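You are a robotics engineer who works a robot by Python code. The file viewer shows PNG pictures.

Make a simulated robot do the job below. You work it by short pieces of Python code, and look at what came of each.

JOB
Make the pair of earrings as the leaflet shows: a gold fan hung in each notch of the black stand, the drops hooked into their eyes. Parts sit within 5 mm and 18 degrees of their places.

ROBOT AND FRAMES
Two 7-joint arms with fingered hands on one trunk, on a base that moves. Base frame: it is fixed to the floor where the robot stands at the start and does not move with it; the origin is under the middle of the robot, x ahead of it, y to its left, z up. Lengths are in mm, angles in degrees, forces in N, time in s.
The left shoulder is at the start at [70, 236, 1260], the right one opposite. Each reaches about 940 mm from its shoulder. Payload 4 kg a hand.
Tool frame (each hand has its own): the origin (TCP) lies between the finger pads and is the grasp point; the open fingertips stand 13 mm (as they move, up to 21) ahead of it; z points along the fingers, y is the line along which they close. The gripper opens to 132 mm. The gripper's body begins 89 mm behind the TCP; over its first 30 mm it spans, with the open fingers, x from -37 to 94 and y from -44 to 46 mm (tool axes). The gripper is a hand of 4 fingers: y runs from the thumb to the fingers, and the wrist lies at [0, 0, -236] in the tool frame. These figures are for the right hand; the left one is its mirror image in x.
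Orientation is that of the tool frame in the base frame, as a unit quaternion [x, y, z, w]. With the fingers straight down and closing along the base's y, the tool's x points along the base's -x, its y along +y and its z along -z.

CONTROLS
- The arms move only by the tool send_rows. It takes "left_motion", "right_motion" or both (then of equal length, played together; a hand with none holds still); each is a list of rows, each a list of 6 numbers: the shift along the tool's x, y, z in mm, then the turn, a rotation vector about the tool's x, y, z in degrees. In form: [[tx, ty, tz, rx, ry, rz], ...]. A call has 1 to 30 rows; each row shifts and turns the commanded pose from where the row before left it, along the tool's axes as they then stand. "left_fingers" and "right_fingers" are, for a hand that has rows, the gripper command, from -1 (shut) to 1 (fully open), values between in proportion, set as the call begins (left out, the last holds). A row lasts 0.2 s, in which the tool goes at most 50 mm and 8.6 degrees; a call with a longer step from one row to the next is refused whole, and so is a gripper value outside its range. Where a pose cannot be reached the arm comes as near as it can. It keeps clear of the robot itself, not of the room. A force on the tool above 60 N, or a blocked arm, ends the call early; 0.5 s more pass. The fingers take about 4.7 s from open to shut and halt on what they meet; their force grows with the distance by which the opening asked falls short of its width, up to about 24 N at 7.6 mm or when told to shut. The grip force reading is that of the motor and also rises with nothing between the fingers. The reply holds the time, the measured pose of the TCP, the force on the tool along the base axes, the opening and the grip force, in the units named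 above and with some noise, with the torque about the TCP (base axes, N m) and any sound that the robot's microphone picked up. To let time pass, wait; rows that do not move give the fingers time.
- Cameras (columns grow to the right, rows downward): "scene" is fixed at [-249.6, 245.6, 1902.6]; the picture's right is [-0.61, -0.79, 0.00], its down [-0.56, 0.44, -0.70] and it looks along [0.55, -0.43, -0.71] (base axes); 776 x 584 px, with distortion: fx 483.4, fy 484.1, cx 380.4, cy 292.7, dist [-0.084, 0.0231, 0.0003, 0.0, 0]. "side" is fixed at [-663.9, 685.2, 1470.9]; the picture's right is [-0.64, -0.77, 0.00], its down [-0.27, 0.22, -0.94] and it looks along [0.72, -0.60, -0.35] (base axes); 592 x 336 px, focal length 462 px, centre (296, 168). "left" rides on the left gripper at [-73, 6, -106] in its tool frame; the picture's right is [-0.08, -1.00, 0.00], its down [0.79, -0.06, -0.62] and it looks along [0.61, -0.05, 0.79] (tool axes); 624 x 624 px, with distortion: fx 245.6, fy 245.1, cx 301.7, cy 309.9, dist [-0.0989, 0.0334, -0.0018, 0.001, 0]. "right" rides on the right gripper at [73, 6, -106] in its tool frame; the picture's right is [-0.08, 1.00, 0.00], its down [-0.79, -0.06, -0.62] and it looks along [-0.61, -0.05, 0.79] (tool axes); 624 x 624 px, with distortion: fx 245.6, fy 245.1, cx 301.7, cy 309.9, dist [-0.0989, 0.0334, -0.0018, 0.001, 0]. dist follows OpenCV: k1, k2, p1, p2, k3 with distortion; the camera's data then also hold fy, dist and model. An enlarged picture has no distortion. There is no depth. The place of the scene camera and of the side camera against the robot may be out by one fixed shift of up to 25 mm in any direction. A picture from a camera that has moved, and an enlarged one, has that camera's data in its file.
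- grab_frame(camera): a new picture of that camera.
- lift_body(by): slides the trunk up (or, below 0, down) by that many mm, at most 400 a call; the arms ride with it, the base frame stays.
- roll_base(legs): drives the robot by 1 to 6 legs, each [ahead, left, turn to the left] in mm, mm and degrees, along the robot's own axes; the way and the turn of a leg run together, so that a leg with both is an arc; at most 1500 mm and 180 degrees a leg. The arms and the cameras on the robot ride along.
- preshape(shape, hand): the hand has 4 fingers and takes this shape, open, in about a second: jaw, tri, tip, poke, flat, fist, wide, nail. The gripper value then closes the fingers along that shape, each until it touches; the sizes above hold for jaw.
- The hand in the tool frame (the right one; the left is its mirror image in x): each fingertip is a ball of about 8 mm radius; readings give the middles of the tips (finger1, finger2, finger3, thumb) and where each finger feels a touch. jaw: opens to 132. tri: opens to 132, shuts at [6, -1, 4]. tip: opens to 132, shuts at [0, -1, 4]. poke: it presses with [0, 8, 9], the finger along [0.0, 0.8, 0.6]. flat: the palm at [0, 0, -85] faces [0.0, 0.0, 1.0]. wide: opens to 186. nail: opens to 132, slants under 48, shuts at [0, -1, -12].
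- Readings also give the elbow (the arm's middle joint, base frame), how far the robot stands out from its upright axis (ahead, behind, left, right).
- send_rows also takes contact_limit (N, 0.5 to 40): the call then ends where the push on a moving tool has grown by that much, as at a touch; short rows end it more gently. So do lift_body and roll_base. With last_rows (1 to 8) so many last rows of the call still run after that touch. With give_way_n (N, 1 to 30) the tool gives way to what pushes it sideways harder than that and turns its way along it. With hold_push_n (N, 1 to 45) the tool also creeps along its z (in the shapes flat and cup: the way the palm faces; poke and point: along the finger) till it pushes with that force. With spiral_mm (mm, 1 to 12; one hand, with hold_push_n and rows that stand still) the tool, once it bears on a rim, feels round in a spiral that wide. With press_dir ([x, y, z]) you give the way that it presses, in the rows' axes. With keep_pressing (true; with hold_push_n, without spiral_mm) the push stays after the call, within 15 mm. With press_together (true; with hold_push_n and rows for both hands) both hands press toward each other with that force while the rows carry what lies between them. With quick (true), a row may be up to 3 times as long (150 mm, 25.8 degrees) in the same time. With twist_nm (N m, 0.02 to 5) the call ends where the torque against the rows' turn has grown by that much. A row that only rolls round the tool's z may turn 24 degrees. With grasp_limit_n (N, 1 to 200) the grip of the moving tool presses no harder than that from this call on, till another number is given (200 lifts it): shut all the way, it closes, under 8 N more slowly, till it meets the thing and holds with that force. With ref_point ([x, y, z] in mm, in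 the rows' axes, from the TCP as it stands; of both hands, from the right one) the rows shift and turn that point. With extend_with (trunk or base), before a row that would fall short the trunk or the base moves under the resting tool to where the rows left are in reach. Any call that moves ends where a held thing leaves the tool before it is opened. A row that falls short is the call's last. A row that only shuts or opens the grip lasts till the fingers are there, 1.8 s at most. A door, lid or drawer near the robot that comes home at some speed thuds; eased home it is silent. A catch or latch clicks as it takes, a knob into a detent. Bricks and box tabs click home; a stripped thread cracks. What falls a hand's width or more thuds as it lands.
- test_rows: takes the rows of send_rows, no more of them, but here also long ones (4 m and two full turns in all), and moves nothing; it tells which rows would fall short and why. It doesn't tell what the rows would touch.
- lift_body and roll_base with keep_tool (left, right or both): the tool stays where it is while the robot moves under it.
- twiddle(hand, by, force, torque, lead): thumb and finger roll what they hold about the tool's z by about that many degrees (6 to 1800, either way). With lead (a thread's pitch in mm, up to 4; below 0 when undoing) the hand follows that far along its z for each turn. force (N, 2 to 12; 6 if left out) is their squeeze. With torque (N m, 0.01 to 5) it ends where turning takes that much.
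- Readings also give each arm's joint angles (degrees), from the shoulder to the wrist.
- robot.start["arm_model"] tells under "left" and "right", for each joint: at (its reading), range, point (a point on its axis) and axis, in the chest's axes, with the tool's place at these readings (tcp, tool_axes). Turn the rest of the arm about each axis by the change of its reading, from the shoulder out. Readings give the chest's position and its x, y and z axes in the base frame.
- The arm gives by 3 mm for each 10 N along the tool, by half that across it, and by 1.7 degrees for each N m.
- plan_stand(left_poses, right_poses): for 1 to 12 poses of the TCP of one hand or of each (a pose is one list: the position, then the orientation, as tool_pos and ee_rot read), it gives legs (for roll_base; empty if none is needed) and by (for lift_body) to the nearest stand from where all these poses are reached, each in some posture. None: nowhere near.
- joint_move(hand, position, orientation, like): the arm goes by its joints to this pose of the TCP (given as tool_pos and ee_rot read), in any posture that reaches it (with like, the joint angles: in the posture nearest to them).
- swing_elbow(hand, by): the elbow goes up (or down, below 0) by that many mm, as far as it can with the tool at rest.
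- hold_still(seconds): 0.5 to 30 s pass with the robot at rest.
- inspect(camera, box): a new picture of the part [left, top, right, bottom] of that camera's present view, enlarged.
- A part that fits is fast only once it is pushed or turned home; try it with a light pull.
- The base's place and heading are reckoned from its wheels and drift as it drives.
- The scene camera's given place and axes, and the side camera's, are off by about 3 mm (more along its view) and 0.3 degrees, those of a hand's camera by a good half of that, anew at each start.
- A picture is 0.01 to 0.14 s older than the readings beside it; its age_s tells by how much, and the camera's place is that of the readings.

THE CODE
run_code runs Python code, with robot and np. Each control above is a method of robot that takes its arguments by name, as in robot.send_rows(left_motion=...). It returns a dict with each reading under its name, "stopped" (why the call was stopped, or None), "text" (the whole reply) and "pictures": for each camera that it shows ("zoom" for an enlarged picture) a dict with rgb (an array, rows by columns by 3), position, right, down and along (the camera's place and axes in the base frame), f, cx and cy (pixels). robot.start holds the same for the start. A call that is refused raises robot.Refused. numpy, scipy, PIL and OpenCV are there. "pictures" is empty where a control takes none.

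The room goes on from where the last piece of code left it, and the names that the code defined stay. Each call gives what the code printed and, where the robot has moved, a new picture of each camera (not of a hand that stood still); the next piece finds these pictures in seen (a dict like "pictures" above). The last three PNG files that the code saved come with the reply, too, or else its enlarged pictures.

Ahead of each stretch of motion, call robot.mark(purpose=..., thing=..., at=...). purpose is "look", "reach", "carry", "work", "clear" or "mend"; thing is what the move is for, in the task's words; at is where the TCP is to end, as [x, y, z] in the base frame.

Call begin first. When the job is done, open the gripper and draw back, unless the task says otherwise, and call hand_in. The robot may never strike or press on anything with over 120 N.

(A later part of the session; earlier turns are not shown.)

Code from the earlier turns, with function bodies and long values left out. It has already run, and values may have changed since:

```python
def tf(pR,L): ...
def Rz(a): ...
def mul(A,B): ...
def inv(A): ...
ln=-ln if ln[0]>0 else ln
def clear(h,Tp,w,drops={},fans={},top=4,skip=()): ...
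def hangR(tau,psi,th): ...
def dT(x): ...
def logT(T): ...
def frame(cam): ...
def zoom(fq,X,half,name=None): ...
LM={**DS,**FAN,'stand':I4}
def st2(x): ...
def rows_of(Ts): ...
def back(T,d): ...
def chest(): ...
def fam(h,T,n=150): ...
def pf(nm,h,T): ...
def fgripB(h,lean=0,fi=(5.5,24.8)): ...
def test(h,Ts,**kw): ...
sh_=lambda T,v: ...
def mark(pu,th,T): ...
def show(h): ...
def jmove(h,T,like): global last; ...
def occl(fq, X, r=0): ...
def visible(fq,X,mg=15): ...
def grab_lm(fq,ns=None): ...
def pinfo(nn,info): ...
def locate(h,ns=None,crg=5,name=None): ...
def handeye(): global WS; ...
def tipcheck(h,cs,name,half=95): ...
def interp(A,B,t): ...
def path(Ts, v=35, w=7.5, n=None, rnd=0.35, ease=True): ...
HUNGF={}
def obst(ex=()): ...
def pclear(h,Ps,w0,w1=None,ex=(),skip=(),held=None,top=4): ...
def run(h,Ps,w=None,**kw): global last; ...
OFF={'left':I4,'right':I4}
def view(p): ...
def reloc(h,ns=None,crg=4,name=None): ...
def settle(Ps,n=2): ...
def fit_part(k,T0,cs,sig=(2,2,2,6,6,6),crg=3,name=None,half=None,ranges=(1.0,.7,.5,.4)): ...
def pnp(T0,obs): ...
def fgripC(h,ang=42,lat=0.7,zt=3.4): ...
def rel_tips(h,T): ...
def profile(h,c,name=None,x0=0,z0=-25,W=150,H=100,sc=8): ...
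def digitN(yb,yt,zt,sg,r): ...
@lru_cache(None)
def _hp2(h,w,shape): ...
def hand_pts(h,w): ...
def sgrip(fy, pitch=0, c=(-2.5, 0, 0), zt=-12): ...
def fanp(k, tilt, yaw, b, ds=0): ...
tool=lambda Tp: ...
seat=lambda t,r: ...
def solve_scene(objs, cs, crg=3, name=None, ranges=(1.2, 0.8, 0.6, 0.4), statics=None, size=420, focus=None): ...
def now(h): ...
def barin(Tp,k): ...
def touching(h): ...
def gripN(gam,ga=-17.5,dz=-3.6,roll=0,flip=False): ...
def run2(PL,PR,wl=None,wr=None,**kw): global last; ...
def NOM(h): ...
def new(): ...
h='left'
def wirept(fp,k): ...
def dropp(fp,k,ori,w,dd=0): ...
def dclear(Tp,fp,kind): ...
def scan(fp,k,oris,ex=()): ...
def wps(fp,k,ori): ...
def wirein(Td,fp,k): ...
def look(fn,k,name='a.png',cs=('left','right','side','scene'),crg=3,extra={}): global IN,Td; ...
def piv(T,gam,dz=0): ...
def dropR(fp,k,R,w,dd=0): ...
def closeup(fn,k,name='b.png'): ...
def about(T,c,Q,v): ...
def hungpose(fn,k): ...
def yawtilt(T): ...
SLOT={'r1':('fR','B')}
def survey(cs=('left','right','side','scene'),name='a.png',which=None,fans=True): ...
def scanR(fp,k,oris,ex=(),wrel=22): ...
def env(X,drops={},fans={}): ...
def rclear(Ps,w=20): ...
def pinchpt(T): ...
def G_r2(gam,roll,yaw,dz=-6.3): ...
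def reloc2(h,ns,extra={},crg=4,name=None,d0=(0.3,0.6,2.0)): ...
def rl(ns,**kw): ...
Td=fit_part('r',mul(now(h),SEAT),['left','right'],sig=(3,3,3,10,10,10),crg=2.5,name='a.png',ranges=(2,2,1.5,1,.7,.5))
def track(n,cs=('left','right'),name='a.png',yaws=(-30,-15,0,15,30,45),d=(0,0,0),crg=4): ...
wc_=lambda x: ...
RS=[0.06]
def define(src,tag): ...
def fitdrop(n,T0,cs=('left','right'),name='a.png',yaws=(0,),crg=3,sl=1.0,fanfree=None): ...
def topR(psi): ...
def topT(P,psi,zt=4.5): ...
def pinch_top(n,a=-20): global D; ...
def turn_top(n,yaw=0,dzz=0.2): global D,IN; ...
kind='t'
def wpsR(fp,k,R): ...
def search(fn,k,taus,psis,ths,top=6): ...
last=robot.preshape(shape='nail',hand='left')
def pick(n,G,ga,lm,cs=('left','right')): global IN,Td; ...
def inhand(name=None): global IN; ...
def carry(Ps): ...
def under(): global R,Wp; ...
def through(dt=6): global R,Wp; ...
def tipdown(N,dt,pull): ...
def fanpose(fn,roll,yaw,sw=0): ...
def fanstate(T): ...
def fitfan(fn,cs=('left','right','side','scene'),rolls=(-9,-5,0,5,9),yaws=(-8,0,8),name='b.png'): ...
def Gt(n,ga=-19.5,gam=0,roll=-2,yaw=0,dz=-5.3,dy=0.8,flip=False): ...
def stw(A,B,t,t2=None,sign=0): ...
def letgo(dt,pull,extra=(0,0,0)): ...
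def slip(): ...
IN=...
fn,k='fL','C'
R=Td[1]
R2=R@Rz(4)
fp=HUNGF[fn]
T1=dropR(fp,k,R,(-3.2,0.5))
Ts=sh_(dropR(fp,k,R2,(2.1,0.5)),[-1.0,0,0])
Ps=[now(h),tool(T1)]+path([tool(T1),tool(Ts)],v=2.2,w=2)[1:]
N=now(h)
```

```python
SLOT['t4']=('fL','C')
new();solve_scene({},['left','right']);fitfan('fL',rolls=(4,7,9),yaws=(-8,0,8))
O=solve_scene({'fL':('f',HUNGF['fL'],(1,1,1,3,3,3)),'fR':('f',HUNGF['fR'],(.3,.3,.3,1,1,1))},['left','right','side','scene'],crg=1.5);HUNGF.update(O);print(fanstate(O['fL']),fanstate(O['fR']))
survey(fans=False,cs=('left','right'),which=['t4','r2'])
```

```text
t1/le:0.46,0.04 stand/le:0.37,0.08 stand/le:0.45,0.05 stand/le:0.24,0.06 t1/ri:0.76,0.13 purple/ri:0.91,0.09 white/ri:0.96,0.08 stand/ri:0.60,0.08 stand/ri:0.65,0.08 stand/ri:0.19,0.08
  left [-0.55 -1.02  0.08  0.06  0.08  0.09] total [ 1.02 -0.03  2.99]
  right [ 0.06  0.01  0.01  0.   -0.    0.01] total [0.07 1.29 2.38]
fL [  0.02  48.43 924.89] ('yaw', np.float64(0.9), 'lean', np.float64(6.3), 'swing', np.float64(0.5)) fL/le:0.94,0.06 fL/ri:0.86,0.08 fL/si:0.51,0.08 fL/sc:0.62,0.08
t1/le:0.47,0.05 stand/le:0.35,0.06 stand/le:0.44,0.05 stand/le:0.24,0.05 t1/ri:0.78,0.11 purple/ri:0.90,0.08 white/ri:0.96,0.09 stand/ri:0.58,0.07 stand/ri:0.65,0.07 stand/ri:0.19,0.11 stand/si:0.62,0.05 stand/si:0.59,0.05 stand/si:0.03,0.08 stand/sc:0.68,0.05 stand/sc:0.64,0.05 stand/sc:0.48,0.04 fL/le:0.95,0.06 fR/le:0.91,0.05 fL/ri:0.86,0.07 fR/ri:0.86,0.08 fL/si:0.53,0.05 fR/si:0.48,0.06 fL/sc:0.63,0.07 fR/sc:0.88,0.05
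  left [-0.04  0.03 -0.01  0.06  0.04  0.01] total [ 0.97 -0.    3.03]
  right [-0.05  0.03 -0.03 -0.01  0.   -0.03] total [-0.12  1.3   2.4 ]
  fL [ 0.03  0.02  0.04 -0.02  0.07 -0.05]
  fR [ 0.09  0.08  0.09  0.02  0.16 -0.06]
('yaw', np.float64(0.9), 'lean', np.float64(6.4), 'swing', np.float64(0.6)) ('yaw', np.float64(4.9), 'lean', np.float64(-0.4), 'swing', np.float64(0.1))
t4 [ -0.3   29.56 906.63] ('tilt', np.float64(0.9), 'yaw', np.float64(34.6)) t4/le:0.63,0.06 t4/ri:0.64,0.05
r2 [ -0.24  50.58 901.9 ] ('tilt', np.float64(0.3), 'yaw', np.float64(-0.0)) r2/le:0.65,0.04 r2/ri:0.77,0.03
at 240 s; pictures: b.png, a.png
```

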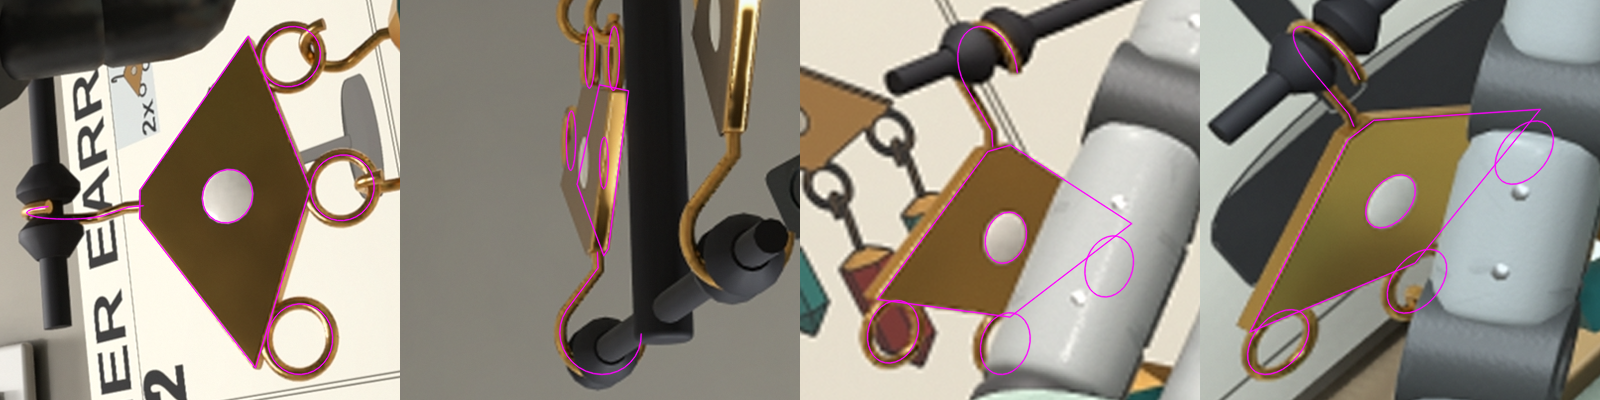

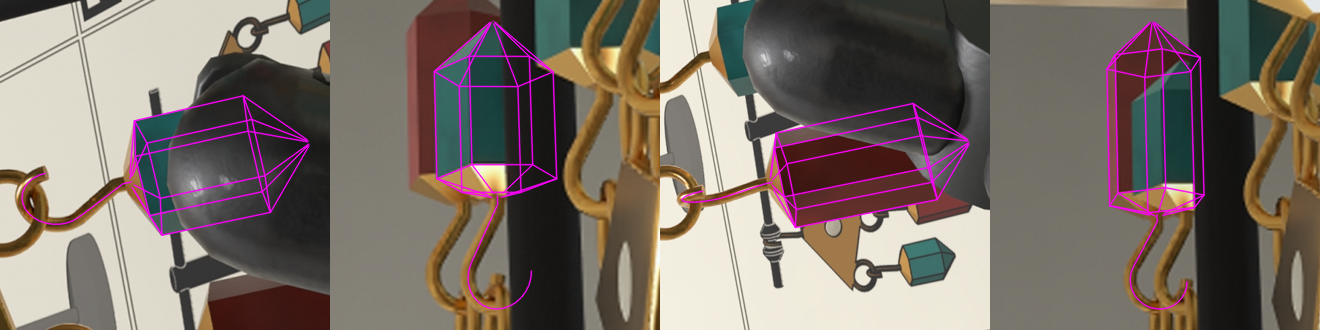

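```python
new();fn,k='fL','A';print(ln,wirept(HUNGF[fn],k))
IN=(np.array([-18.,-1.3,-5.5]),Rz(180))
search(fn,k,(15,22,30,38),(-20,-10,0,10,20),(3,10,18),top=10)
for ori in ((25,0,8),(25,-10,8),(25,10,8),(15,-10,4),(10,0,4)):
    Wp=wpsR(HUNGF[fn],k,hangR(*ori));T=tool(sh_(Wp[-1],[0,-3,-3]));print(ori,pclear(h,[T],32,top=3));pf('',h,T)
G=Gt('t1',-18,0,-2,flip=True,dy=0.5,dz=-6.0);print(clear(h,G,18,*obst(['t1']),top=6))
```

```text
[-0.86  0.04  0.51] [ -0.46  69.38 912.99]
5.699999999999999 (22, 10, 18) [2.1, 1.9, 1.7] [(6.3, 'thumb', 'fL', 1), (10.6, 'finger', 'fL', 1), (13.3, 'spare', 'rim', 0)]
5.699999999999999 (22, 20, 18) [2.2, 1.9, 1.5] [(7.0, 'thumb', 'fL', 1), (10.3, 'spare', 'rim', 0), (10.6, 'finger', 'fL', 1)]
5.4 (22, 0, 3) [1.8, 1.8, 1.7] [(6.1, 'thumb', 'fL', 1), (8.8, 'spare', 'leaflet', 0), (10.7, 'spare', 'rim', 0)]
5.4 (22, 0, 10) [1.8, 1.8, 1.7] [(5.9, 'thumb', 'fL', 1), (10.1, 'spare', 'leaflet', 0), (11.3, 'finger', 'fL', 1)]
5.4 (22, 0, 18) [1.8, 1.8, 1.7] [(5.7, 'thumb', 'fL', 1), (10.8, 'finger', 'fL', 1), (12.3, 'spare', 'leaflet', 0)]
5.4 (22, 10, 3) [1.9, 1.8, 1.7] [(6.9, 'thumb', 'fL', 1), (8.8, 'spare', 'rim', 0), (11.6, 'finger', 'fL', 1)]
5.4 (22, 10, 10) [2.0, 1.8, 1.7] [(6.6, 'thumb', 'fL', 1), (11.1, 'finger', 'fL', 1), (11.3, 'spare', 'rim', 0)]
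5.4 (22, 20, 3) [1.8, 1.8, 1.5] [(6.6, 'spare', 'rim', 0), (7.3, 'thumb', 'fL', 1), (10.2, 'thumb', 'r2', 0)]
5.4 (22, 20, 10) [2.0, 1.8, 1.5] [(7.2, 'thumb', 'fL', 1), (9.1, 'spare', 'rim', 0), (10.9, 'finger', 'fL', 1)]
5.1 (22, -10, 3) [1.7, 1.7, 1.6] [(5.4, 'thumb', 'fL', 1), (7.9, 'spare', 'leaflet', 0), (10.4, 'finger', 'r2', 0)]
(25, 0, 8) [(10.7, 'spare', 'rim', 0), (14.0, 'finger', 'r2', 0), (14.8, 'spare', 'floor', 0)]
 left
    35 [ 34.  59. -55.  75. -45.  59. 137.] [-285.  388. 1102.]
    11 [  72.   57. -132.   74.   49.   58. -161.] [-224.  374. 1173.]
(25, -10, 8) [(10.8, 'spare', 'rim', 0), (12.5, 'finger', 'r2', 0), (15.0, 'spare', 'floor', 0)]
 left
    39 [ 56.  55. -84.  65. -43.  74. 133.] [-229.  363. 1136.]
    21 [  65.   51. -124.   61.   56.   73. -151.] [-210.  348. 1144.]
(25, 10, 8) [(9.6, 'spare', 'rim', 0), (13.7, 'spare', 'floor', 0), (15.3, 'finger', 'r2', 0)]
 left
    32 [ 13.  56. -28.  84. -45.  46. 140.] [-342.  394. 1066.]
    3 [  73.   63. -132.   84.   43.   47. -169.] [-246.  397. 1185.]
(15, -10, 4) [(12.0, 'spare', 'leaflet', 0), (12.7, 'finger', 'r2', 0), (19.7, 'thumb', 'fL', 0)]
 left
    36 [ 55.  53. -86.  62. -37.  79. 126.] [-226.  355. 1127.]
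    20 [  55.   48. -110.   53.   63.   79. -152.] [-219.  334. 1105.]
(10, 0, 4) [(12.3, 'spare', 'leaflet', 0), (15.8, 'finger', 'r2', 0), (20.6, 'thumb', 'r2', 0)]
 left
    47 [ 37.  58. -60.  72. -37.  65. 125.] [-278.  383. 1101.]
    8 [  64.   53. -128.   65.   63.   60. -164.] [-220.  357. 1141.]
[(2.7, 'spare', 'table'), (3.0, 'finger', 'floor'), (4.0, 'thumb', 'floor'), (6.8, 'finger', 'rim'), (12.3, 'finger', 'table'), (13.3, 'thumb', 'table')]
at 240 s; pictures: none, as the robot has not moved
```

```python
new();N=now(h);G=Gt('t1',-18.5,0,-2,flip=True,dy=0.5,dz=-6.4);Gp=sh_(G,[0,0,14])
A=(N[0]+[-20,0,10],stw(N,Gp,.12,.05));M=(np.array([-100,24,892.]),stw(N,Gp,.65,.6));B=(Gp[0]+[0,0,24],stw(N,Gp,.97,.95))
P1=path([N,A,M,B,Gp],v=25,w=8,rnd=.4);c_=pclear(h,P1,20,top=6);t=test(h,P1[1:]+[G]);print(len(P1),c_,t,rclear(P1))
assert t.startswith('every') and c_[0][0]>6
mark('reach','teal drop',G);run(h,settle(P1,2))
new();solve_scene({},['left','right']);print(rel_tips(h,LM['t1']))
```

```text
21 [(10.9, 'finger', 't1', 20), (11.4, 'thumb', 't1', 20), (15.9, 'spare', 'table', 20), (16.9, 'thumb', 'r2', 0), (17.4, 'finger', 'floor', 20), (18.4, 'thumb', 'floor', 20)] every row is in reach 250.0
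left t 244.3 stop None pos [-115.98   21.26  828.28] w 19.3 gf 0.2 F [-1.    0.21 -0.4 ] q [  91.   40. -115.  119.  -68.  -13.  -12.] tips [-0.9, 17.4, -9.8] [-1.0, -19.4, -13.2]
['left_mean force: [-0.05, -0.21, 0.03]', 'right_mean force: [-0.19, -0.08, 0.09]', "left joints allow a turn about the tool's z of: [160.0, -180.0]"]
  err [0.95 0.96 0.32 0.07 0.08 0.32]
t1/le:0.99,0.05 purple/le:0.90,0.07 white/le:0.77,0.08 stand/le:0.15,0.07 t1/ri:0.43,0.18 white/ri:0.97,0.06 stand/ri:0.58,0.07 stand/ri:0.63,0.08 stand/ri:0.20,0.07
  left [ 0.4  -0.85  0.6  -0.03 -0.05 -0.04] total [ 1.01 -0.43  2.06]
  right [ 0.14  0.04 -0.11 -0.01 -0.02  0.05] total [0.24 1.43 2.34]
[[-19.17 -18.75 -17.66]
 [-19.3   17.9  -22.42]]
at 244 s; pictures: scene, left, side, 2407_zoom.png, 2408_zoom.png, 2409_zoom.png
```

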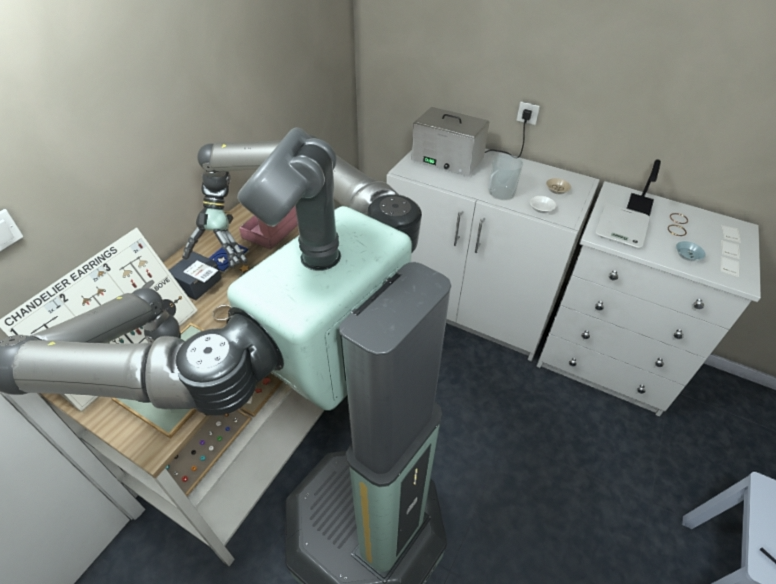

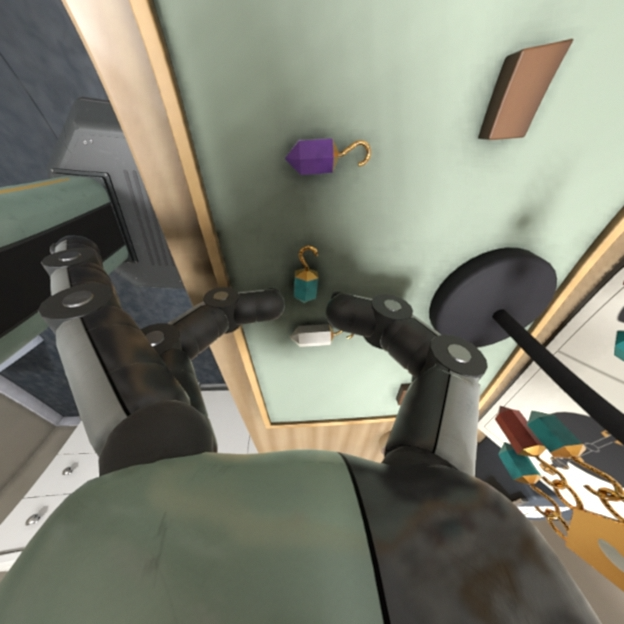

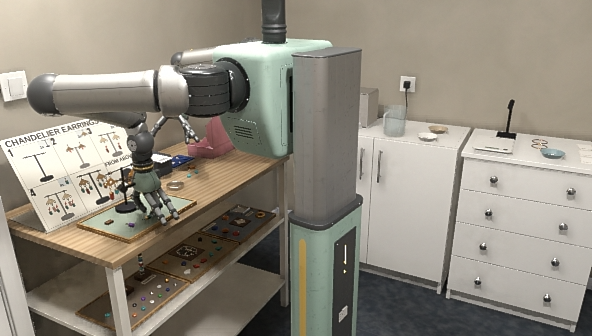

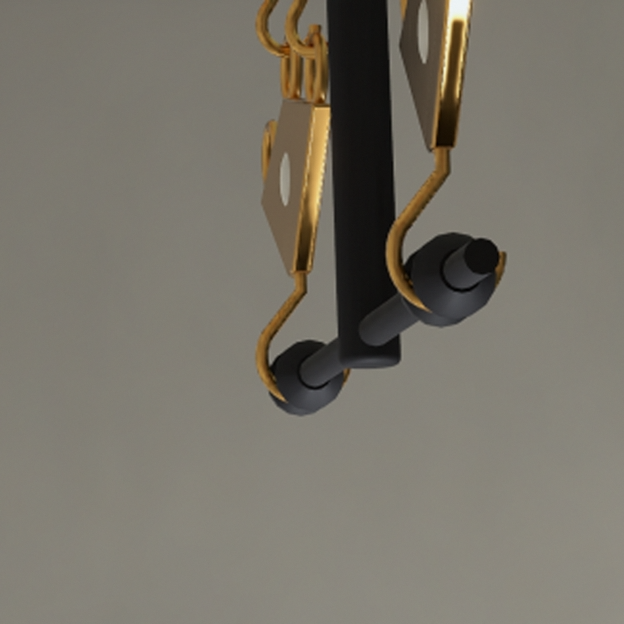

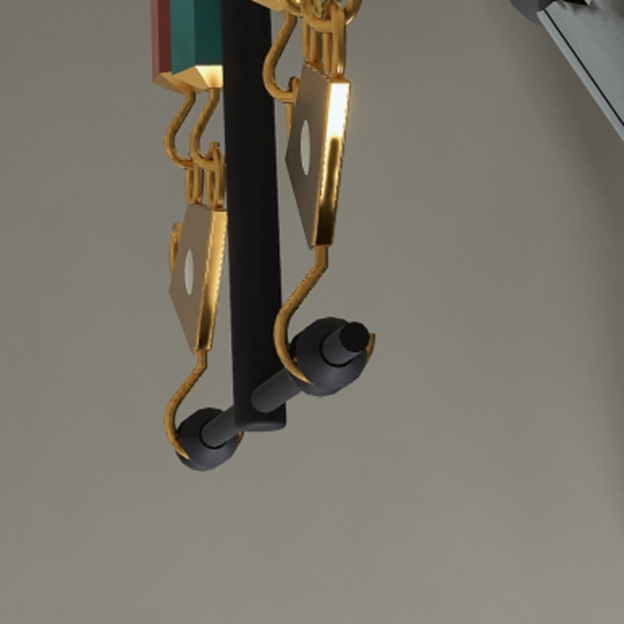

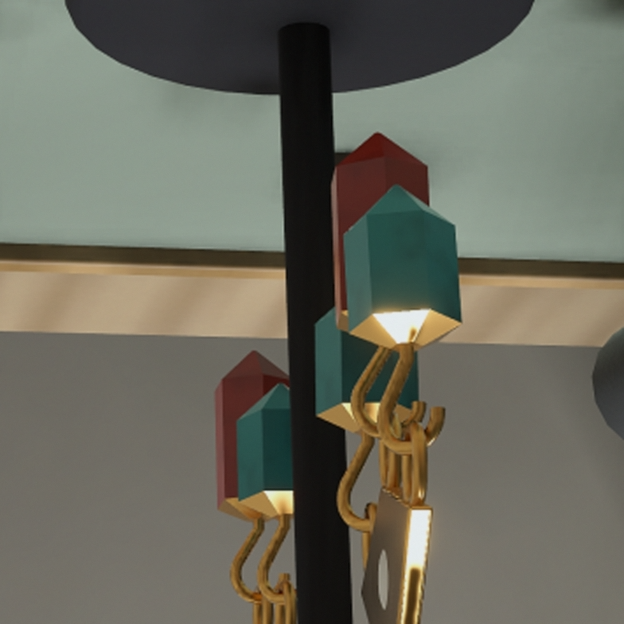

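```python
G=Gt('t1',-18.5,0,2,flip=True,dy=0.3,dz=-6.4)
pick('t1',G,-18.3,None,cs=('left',))
```

```text
left t 245.9 stop None pos [-114.89   22.71  814.34] w 19.3 gf 0.1 F [-0.11  0.26 -0.3 ] q [  89.   38. -116.  114.  -67.   -9.  -15.] tips [-0.9, 17.4, -9.8] [-1.0, -19.4, -13.2]
["left joints allow a turn about the tool's z of: [160.0, -190.0]"]
  err [-0.63 -0.61  0.31  0.21 -0.26 -0.09]
t1/le:1.00,0.05 purple/le:0.92,0.08 white/le:0.93,0.08 stand/le:0.11,0.09
  left [-0.18 -0.78  0.26 -0.05  0.    0.04] total [ 0.03 -2.2   2.09]
[[-18.01 -17.69  -4.68]
 [-17.84  19.2   -6.93]]
left t 247.7 stop None pos [-115.01   21.72  814.99] w 6.4 gf 2.6 F [ 0.56 -1.    0.7 ] q [  89.   38. -116.  114.  -67.   -9.  -15.] tips [0.0, 10.5, -10.3] [0.6, -13.7, -12.2]
['left_mean force: [0.11, 0.07, 0.67]', 'left_touch: [-, [0.0, 4.7, -6.0], -, [-0.8, -7.9, -7.8]]', 'right_mean force: [-0.11, -0.11, 0.26]', "left joints allow a turn about the tool's z of: [160.0, -190.0]"]
  err [ 0.03 -0.07 -0.41 -0.    0.    0.  ]
fit t [-0.07  1.46 -0.57 -1.48  0.84  0.12]
t/le:0.86,0.06
[[-18.81 -12.02  -5.19]
 [-19.3   12.25  -5.71]]
IN [ -18.81   -1.87   -6.02    0.97    5.14 -179.69]
at 248 s; pictures: scene, left, side, a.png
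```

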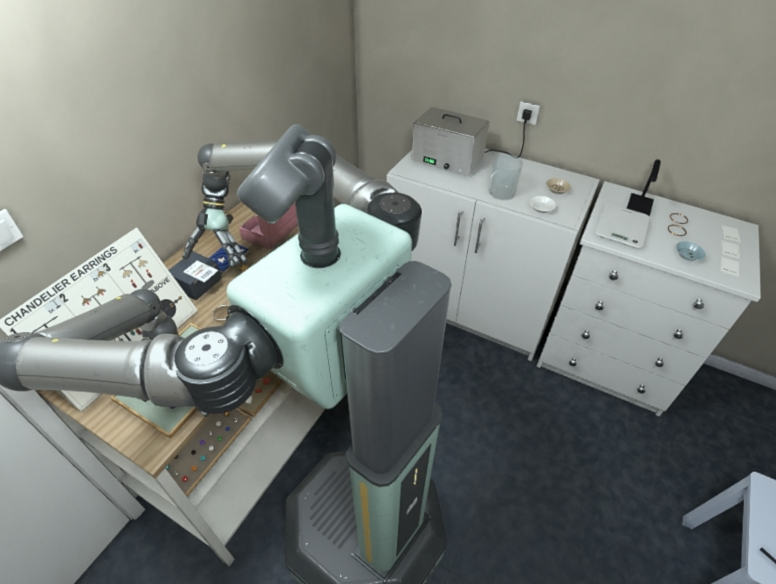

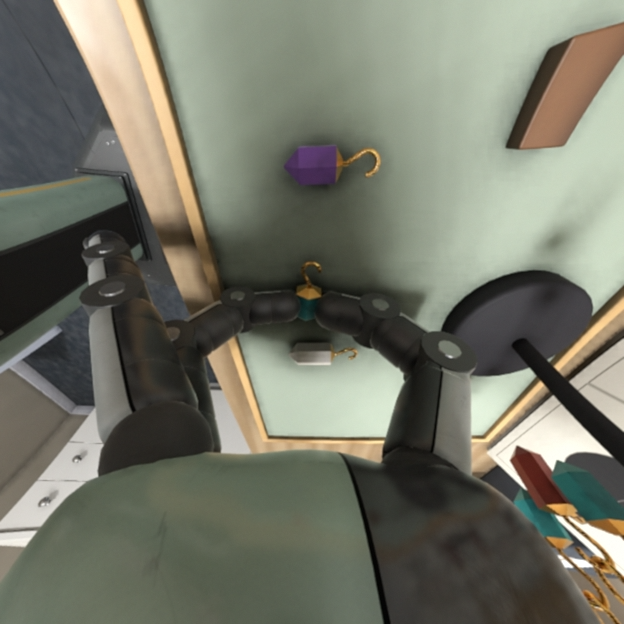

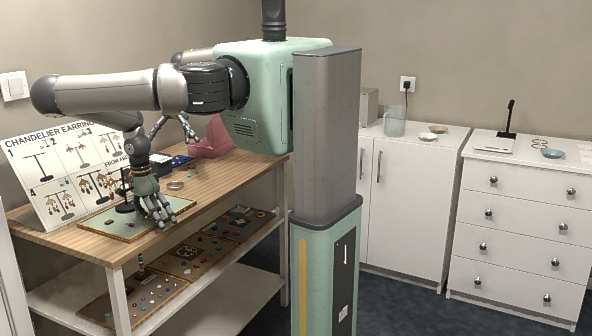

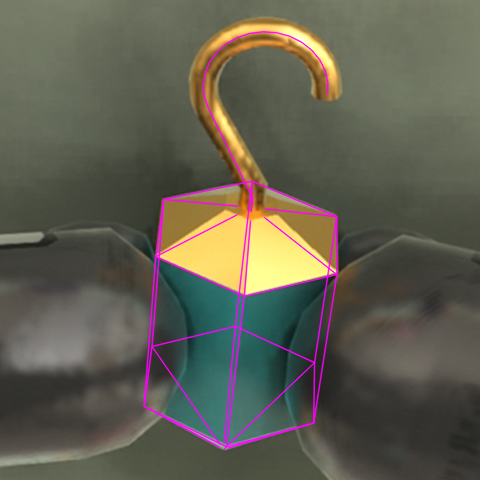

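```python
T1_=LM.pop('t1');new();R=hangR(22,3,11);Wp=wpsR(HUNGF[fn],k,R);N=now(h);E=tool(sh_(Wp[1],[0,14,-1]))
L1=sh_(N,[0,0,16]);B=(np.array([-108,45,870.]),stw(N,E,.15,.05,-1));M=(np.array([-70,115,915.]),stw(N,E,.65,.4,-1));M0=(np.array([-20,128,905.]),stw(N,E,.95,.85,-1))
Ps=path([N,L1,B,M,M0,sh_(E,[-3,22,4]),E],v=25,w=8.2,rnd=.4);Ps=[N,interp(N,Ps[1],.4)]+Ps[1:]
c_=pclear(h,Ps[2:],8,held=(kind,IN),top=7);t=test(h,Ps[2::2]+[tool(T) for T in Wp[1:]]+[tool(dropR(HUNGF[fn],k,hangR(3,0,3),(2,0)))]);print(len(Ps),c_,t,tf(E,[0,0,-236]),pclear(h,[tool(T) for T in Wp[1:]],6))
print(last['left_fingertips'])
```

```text
33 [(8.9, 'part', 'fL', 30), (9.7, 'part', 'floor', 0), (11.6, 'spare', 'rim', 30), (12.5, 'spare', 'leaflet', 30), (14.9, 'thumb', 'floor', 0), (15.7, 'spare', 'floor', 30), (15.8, 'finger', 'floor', 0)] every row is in reach [-24.81 310.5  936.59] [(5.9, 'thumb', 'fL', 1), (11.2, 'finger', 'fL', 1), (12.5, 'spare', 'leaflet', 0), (12.5, 'spare', 'rim', 0)]
[[-23.2, 95.2, -5.9], [0.0, 10.5, -10.3], [23.2, 92.0, -3.5], [0.6, -13.7, -12.2]]
at 248 s; pictures: scene, side
```

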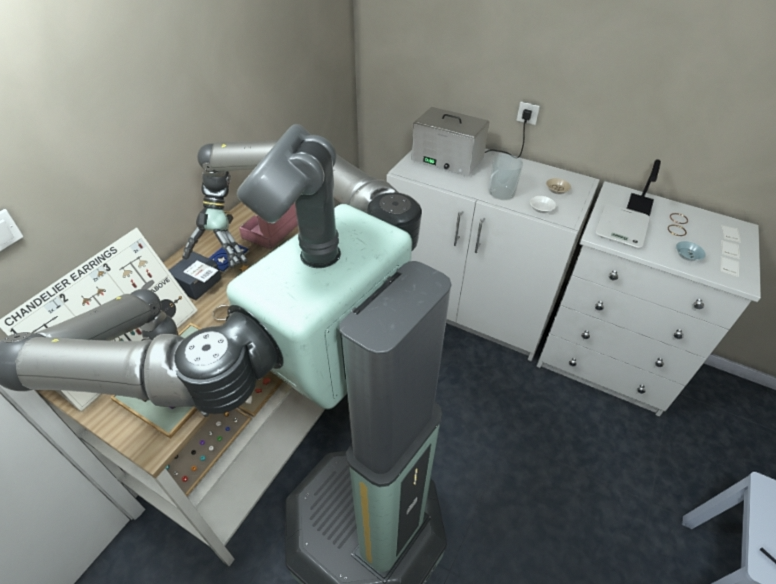

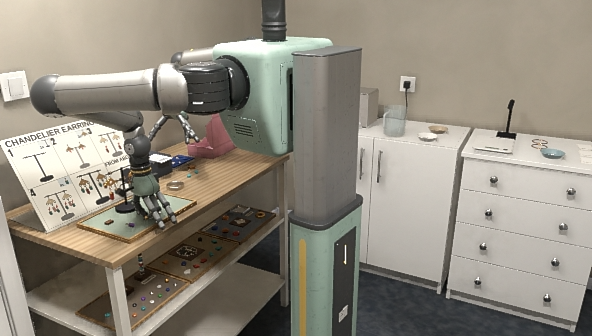

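```python
carry(Ps)
zoom(frame('right'),tf(now(h),[0,92,-4]),60,'c.png');
```

```text
left t 255.8 stop None pos [ -1.82  81.73 883.22] w 5.9 gf 2.8 F [ 0.2 -0.3 -0.4] q [ 44.  67. -79.  83. -10.  56. 157.] tips [0.0, 10.5, -10.3] [0.6, -13.7, -12.2]
['left_mean force: [0.45, 0.05, 0.07]', 'left_touch: [-, [-0.1, 3.5, -5.7], -, [0.6, -7.2, -7.0]]', 'right_mean force: [-0.33, -0.06, -0.42]', "left joints allow a turn about the tool's z of: [360.0, -60.0]"]
  err [ 1.25 -0.08  0.03 -0.03  0.03 -0.17]
purple/le:0.89,0.13 stand/le:0.46,0.14 stand/le:0.35,0.15 stand/le:0.15,0.1 purple/ri:0.92,0.05 white/ri:0.95,0.06 stand/ri:0.49,0.08 stand/ri:0.52,0.08 stand/ri:0.19,0.08
  left [ 0.03  1.49  1.72 -0.18 -0.49 -0.39] total [-0.47  1.24  2.47]
  right [-0.32  0.19  0.13  0.02 -0.04  0.  ] total [-0.13  1.57  2.53]
fit t [ 0.03 -0.11  0.57 -0.19  0.7  -0.28]
t/le:0.76,0.06
IN [-18.85  -1.71  -5.61  -2.06  -5.44 179.84]
purple/le:0.88,0.1 stand/le:0.47,0.14 stand/le:0.38,0.15 stand/le:0.14,0.11 purple/ri:0.90,0.06 white/ri:0.95,0.06 stand/ri:0.51,0.08 stand/ri:0.52,0.08 stand/ri:0.19,0.07 stand/si:0.80,0.05 stand/si:0.72,0.03 stand/si:0.21,0.05 stand/sc:0.72,0.03 stand/sc:0.68,0.05 stand/sc:0.53,0.03 held/le:0.35,0.14 fL/le:0.65,0.15 held/ri:0.81,0.05 fL/ri:0.87,0.08 held/si:0.49,0.07 fL/si:0.86,0.04 held/sc:0.68,0.07 fL/sc:0.89,0.05
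  left [-0.02 -0.23  0.1   0.03 -0.07 -0.15] total [-0.25  1.02  2.61]
  right [-0.05  0.15 -0.05 -0.01 -0.    0.02] total [-0.08  1.74  2.51]
  held [-2.67 -0.36  1.1   0.88 -1.27  0.01]
  fL [ 0.06  0.07 -0.17 -0.03 -0.56  0.13]
in-hand change [-2.91 -0.25  1.11  1.   -1.19 -0.09]
('wire a,h', array([15.54, 10.69]), 'bottom a,h,d', array([12.2 ,  9.56, 11.93]), 'tip in ring', array([-16.79,  12.65,  -0.04]), 'clear', 13.1)
at 256 s; pictures: scene, left, side, a.png, b.png, c.png
```

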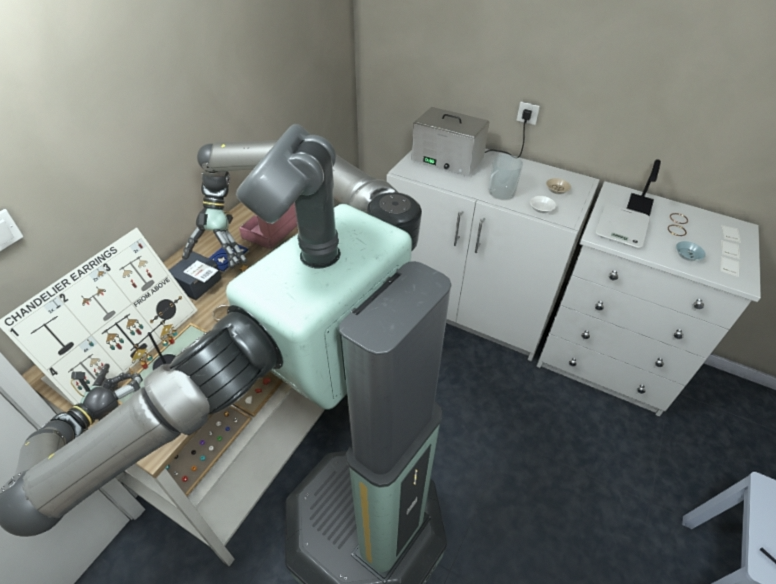

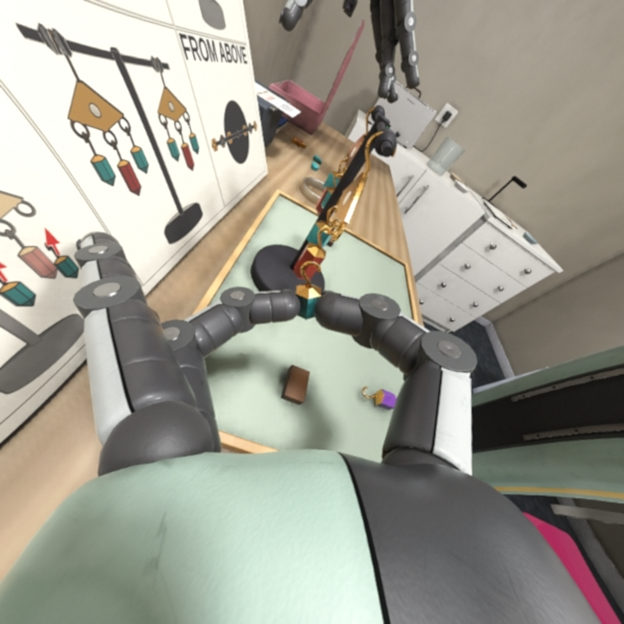

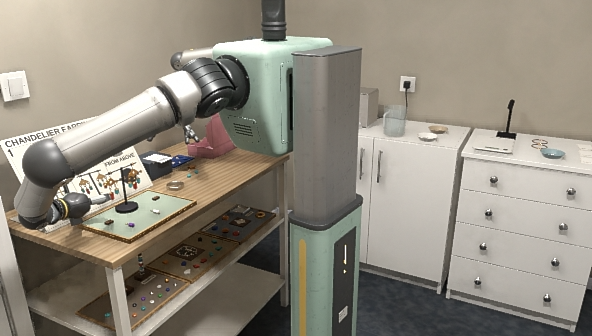

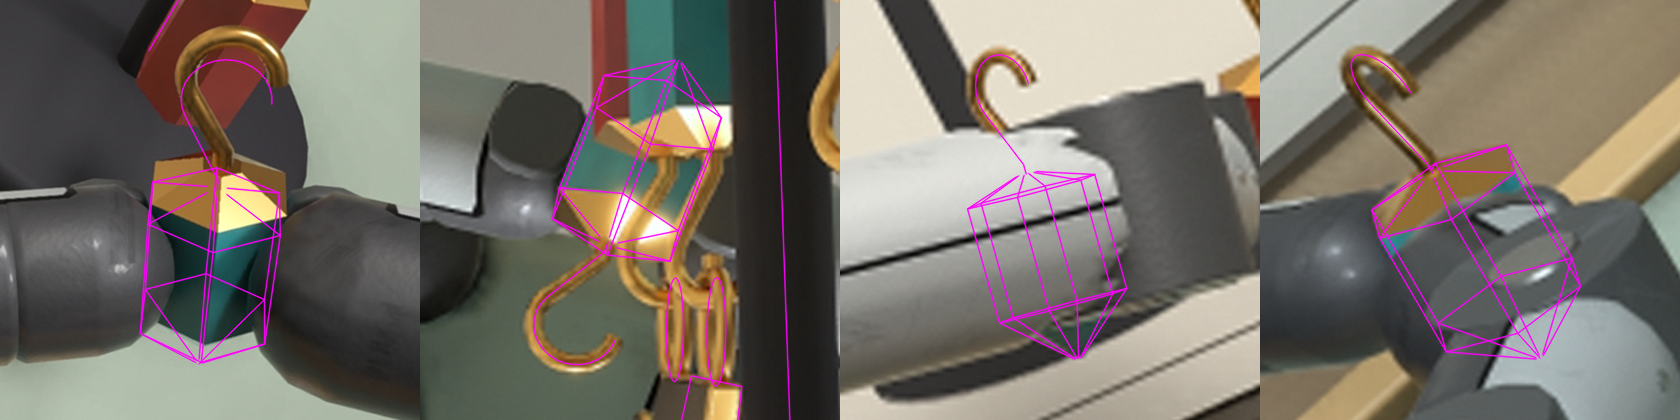

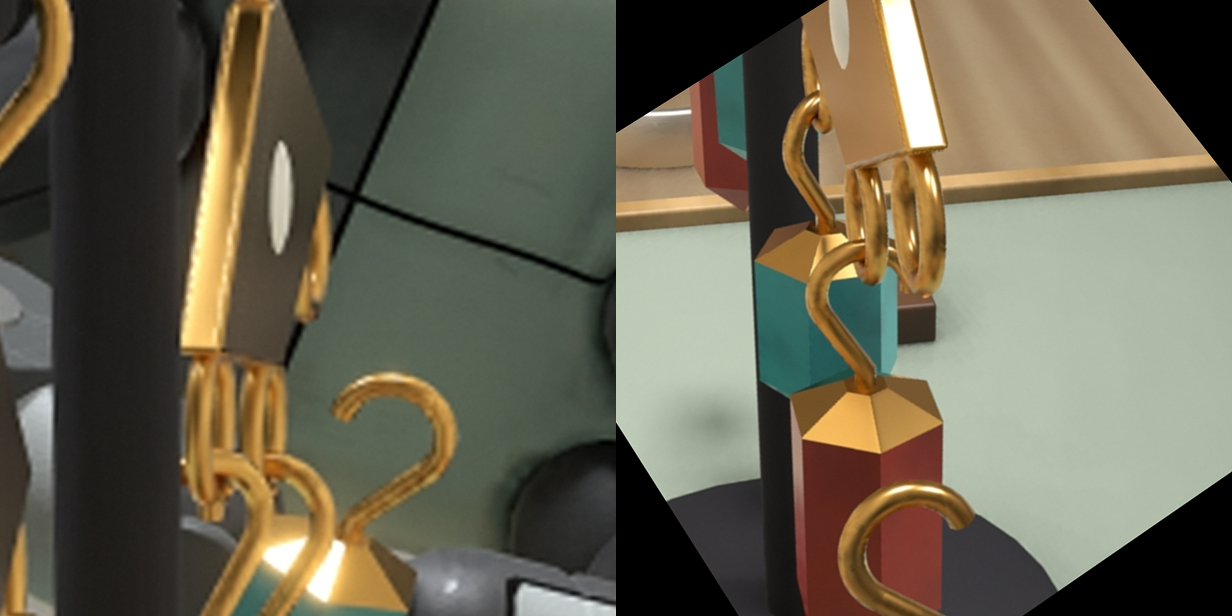

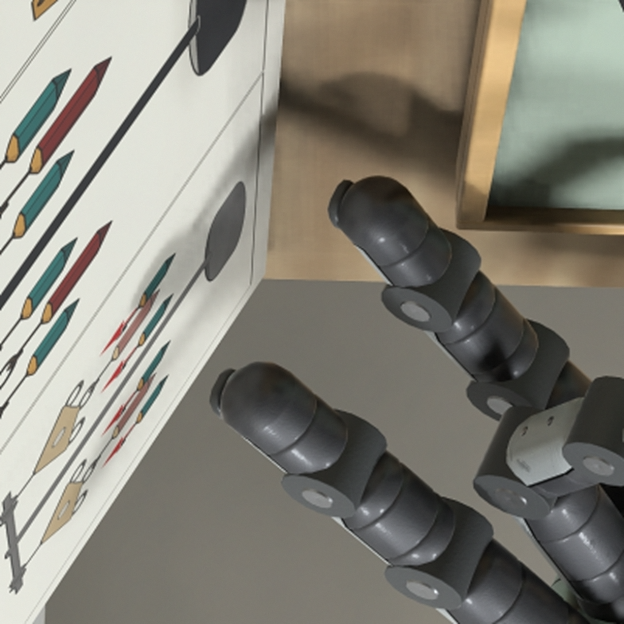

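```python
new();Tgood=Td
IN=dT(np.array([-18.85,-1.71,-5.61,-2.06,-5.44,179.84]))
OFF['left']=mul(inv(wc_([0,0,0,-0.15,-0.56,-0.54])),OFF['left'])
OFF['left']=mul((Tgood[0]-mul(now(h),IN)[0],np.eye(3)),OFF['left'])
print(logT(mul(inv(Tgood),mul(now(h),IN))))
RS[0]=0.05
w=look(fn,k,crg=1.5);print(fanstate(HUNGF[fn]))
```

```text
[ 0.    0.    0.   -0.53  1.19 -0.55]
purple/le:0.87,0.03 stand/le:0.55,0.08 stand/le:0.47,0.09 stand/le:0.15,0.08 purple/ri:0.90,0.06 white/ri:0.95,0.06 stand/ri:0.48,0.08 stand/ri:0.53,0.08 stand/ri:0.19,0.08 stand/si:0.80,0.05 stand/si:0.72,0.03 stand/si:0.21,0.05 stand/sc:0.72,0.05 stand/sc:0.68,0.05 stand/sc:0.53,0.03 held/le:0.78,0.08 fL/le:0.86,0.08 held/ri:0.81,0.08 fL/ri:0.87,0.08 held/si:0.49,0.07 fL/si:0.86,0.05 held/sc:0.64,0.06 fL/sc:0.89,0.05
  left [-0.06  0.34  0.33 -0.12 -0.11 -0.04] total [-1.22  0.69 -0.14]
  right [ 0.04 -0.04  0.02 -0.01  0.01  0.01] total [0.   1.72 2.55]
  held [-0.   -0.08 -0.15  0.3  -0.68  0.59]
  fL [-0.04 -0.15 -0.08  0.08  0.05 -0.08]
in-hand change [-0.09 -0.    0.33  0.37 -0.79  0.48]
('wire a,h', array([15.51, 10.61]), 'bottom a,h,d', array([12.12,  9.46, 12.24]), 'tip in ring', array([-16.79,  12.8 ,   0.  ]), 'clear', 13.2)
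('yaw', np.float64(0.9), 'lean', np.float64(6.3), 'swing', np.float64(0.1))
at 256 s; pictures: a.png
```

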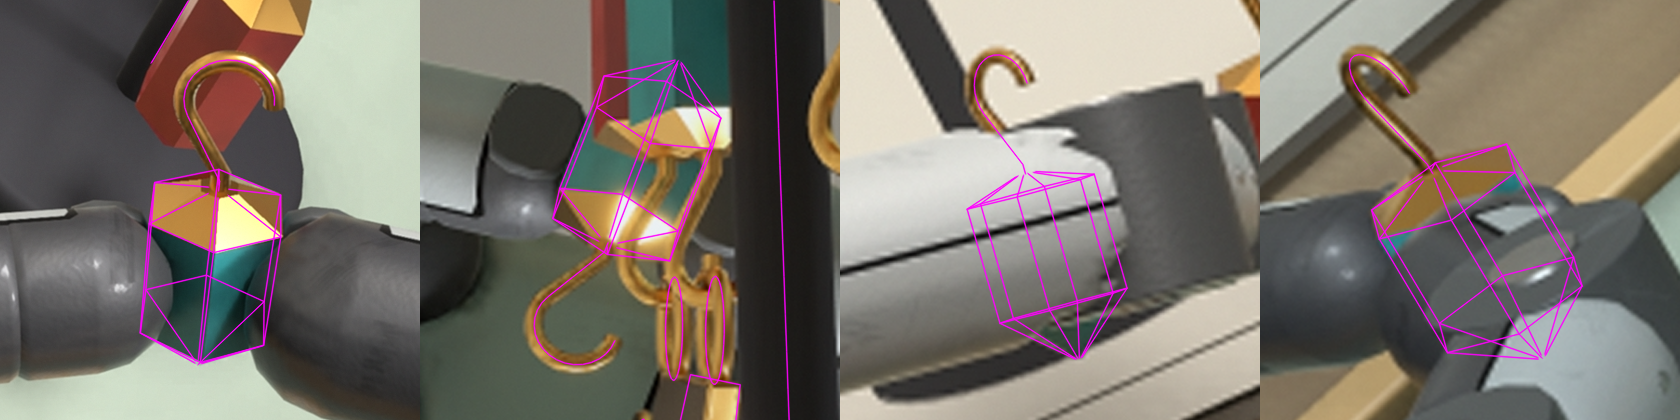

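```python
new();R=Td[1];fp=HUNGF[fn];Tm1=dropR(fp,k,R,(-4.8,4.0))
Ps=path([now(h),tool(sh_(Tm1,[1.2,2,-8])),tool(Tm1)],v=4.5,rnd=.4);dc=[dclear(mul(T,IN),fp,kind) for T in Ps];c_=pclear(h,Ps,6);print(len(Ps),dc,c_)
assert min(dc)>1.2 and c_[0][0]>2
run(h,settle(Ps,2),grasp_limit_n=3);w=look(fn,k,crg=2);closeup(fn,k)
```

```text
8 [13.2, 11.4, 8.2, 5.0, 2.4, 0.8, 2.0, 2.6] [(4.9, 'thumb', 'fL', 7), (9.2, 'spare', 'rim', 0), (11.5, 'finger', 'fL', 7), (11.8, 'spare', 'leaflet', 0)]
Traceback (most recent call last):
  File "code161", line 3, in <module>
    assert min(dc)>1.2 and c_[0][0]>2
           ^^^^^^^^^^^^^^^^^^^^^^^^^^
AssertionError
at 256 s; pictures: none, as the robot has not moved
```

```python
new()
Ps=path([now(h),tool(sh_(Tm1,[3.0,3,-6.5])),tool(Tm1)],v=4.5,rnd=.4);dc=[dclear(mul(T,IN),fp,kind) for T in Ps];c_=pclear(h,Ps,6);print(len(Ps),dc,c_)
assert min(dc)>1.5 and c_[0][0]>2
run(h,settle(Ps,2),grasp_limit_n=3);w=look(fn,k,crg=2);closeup(fn,k)
```

```text
8 [13.2, 11.5, 8.4, 5.5, 3.4, 1.8, 2.3, 2.6] [(4.9, 'thumb', 'fL', 7), (9.2, 'spare', 'rim', 0), (11.5, 'finger', 'fL', 7), (11.6, 'spare', 'leaflet', 3)]
left t 257.7 stop None pos [ -1.4   68.14 897.44] w 7.0 gf 3.1 F [-0.3 -0.2 -0.1] q [ 45.  68. -78.  86. -11.  53. 158.] tips [0.0, 10.5, -10.3] [-0.4, -15.1, -13.0]
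['left_mean force: [0.07, 0.1, 0.16]', 'left_touch: [-, [-0.3, 4.0, -6.2], -, [-0.1, -7.3, -7.1]]', 'right_mean force: [-0.39, -0.05, -0.09]', "left joints allow a turn about the tool's z of: [360.0, -50.0]"]
  err [ 0.4  -1.58 -0.16  0.09 -0.08 -0.02]
stand/le:0.67,0.07 stand/le:0.56,0.06 stand/le:0.20,0.11 purple/ri:0.92,0.07 white/ri:0.95,0.06 stand/ri:0.50,0.08 stand/ri:0.51,0.08 stand/ri:0.20,0.08 stand/si:0.80,0.05 stand/si:0.72,0.03 stand/si:0.21,0.05 stand/sc:0.73,0.05 stand/sc:0.68,0.05 stand/sc:0.53,0.03 held/le:0.76,0.07 fL/le:0.86,0.08 held/ri:0.91,0.05 fL/ri:0.83,0.09 held/si:0.42,0.06 fL/si:0.72,0.05 held/sc:0.60,0.05 fL/sc:0.89,0.06
  left [ 1.36  0.63  0.19  0.01 -0.06  0.01] total [-0.33 -0.64  1.14]
  right [ 0.05 -0.14  0.01 -0.    0.01 -0.01] total [0.11 1.54 2.46]
  held [ 0.65 -0.54 -1.23  2.24 -0.26  0.02]
  fL [-0.01 -0.   -0.    0.04 -0.07 -0.  ]
in-hand change [ 0.05  0.68 -0.6   2.22 -0.27 -0.04]
('wire a,h', array([-4.89,  2.97]), 'bottom a,h,d', array([-4.99,  3.1 ,  2.07]), 'tip in ring', array([ 0.57,  1.13, -0.9 ]), 'clear', 1.3)
at 258 s; pictures: scene, left, side, a.png, b.png
```

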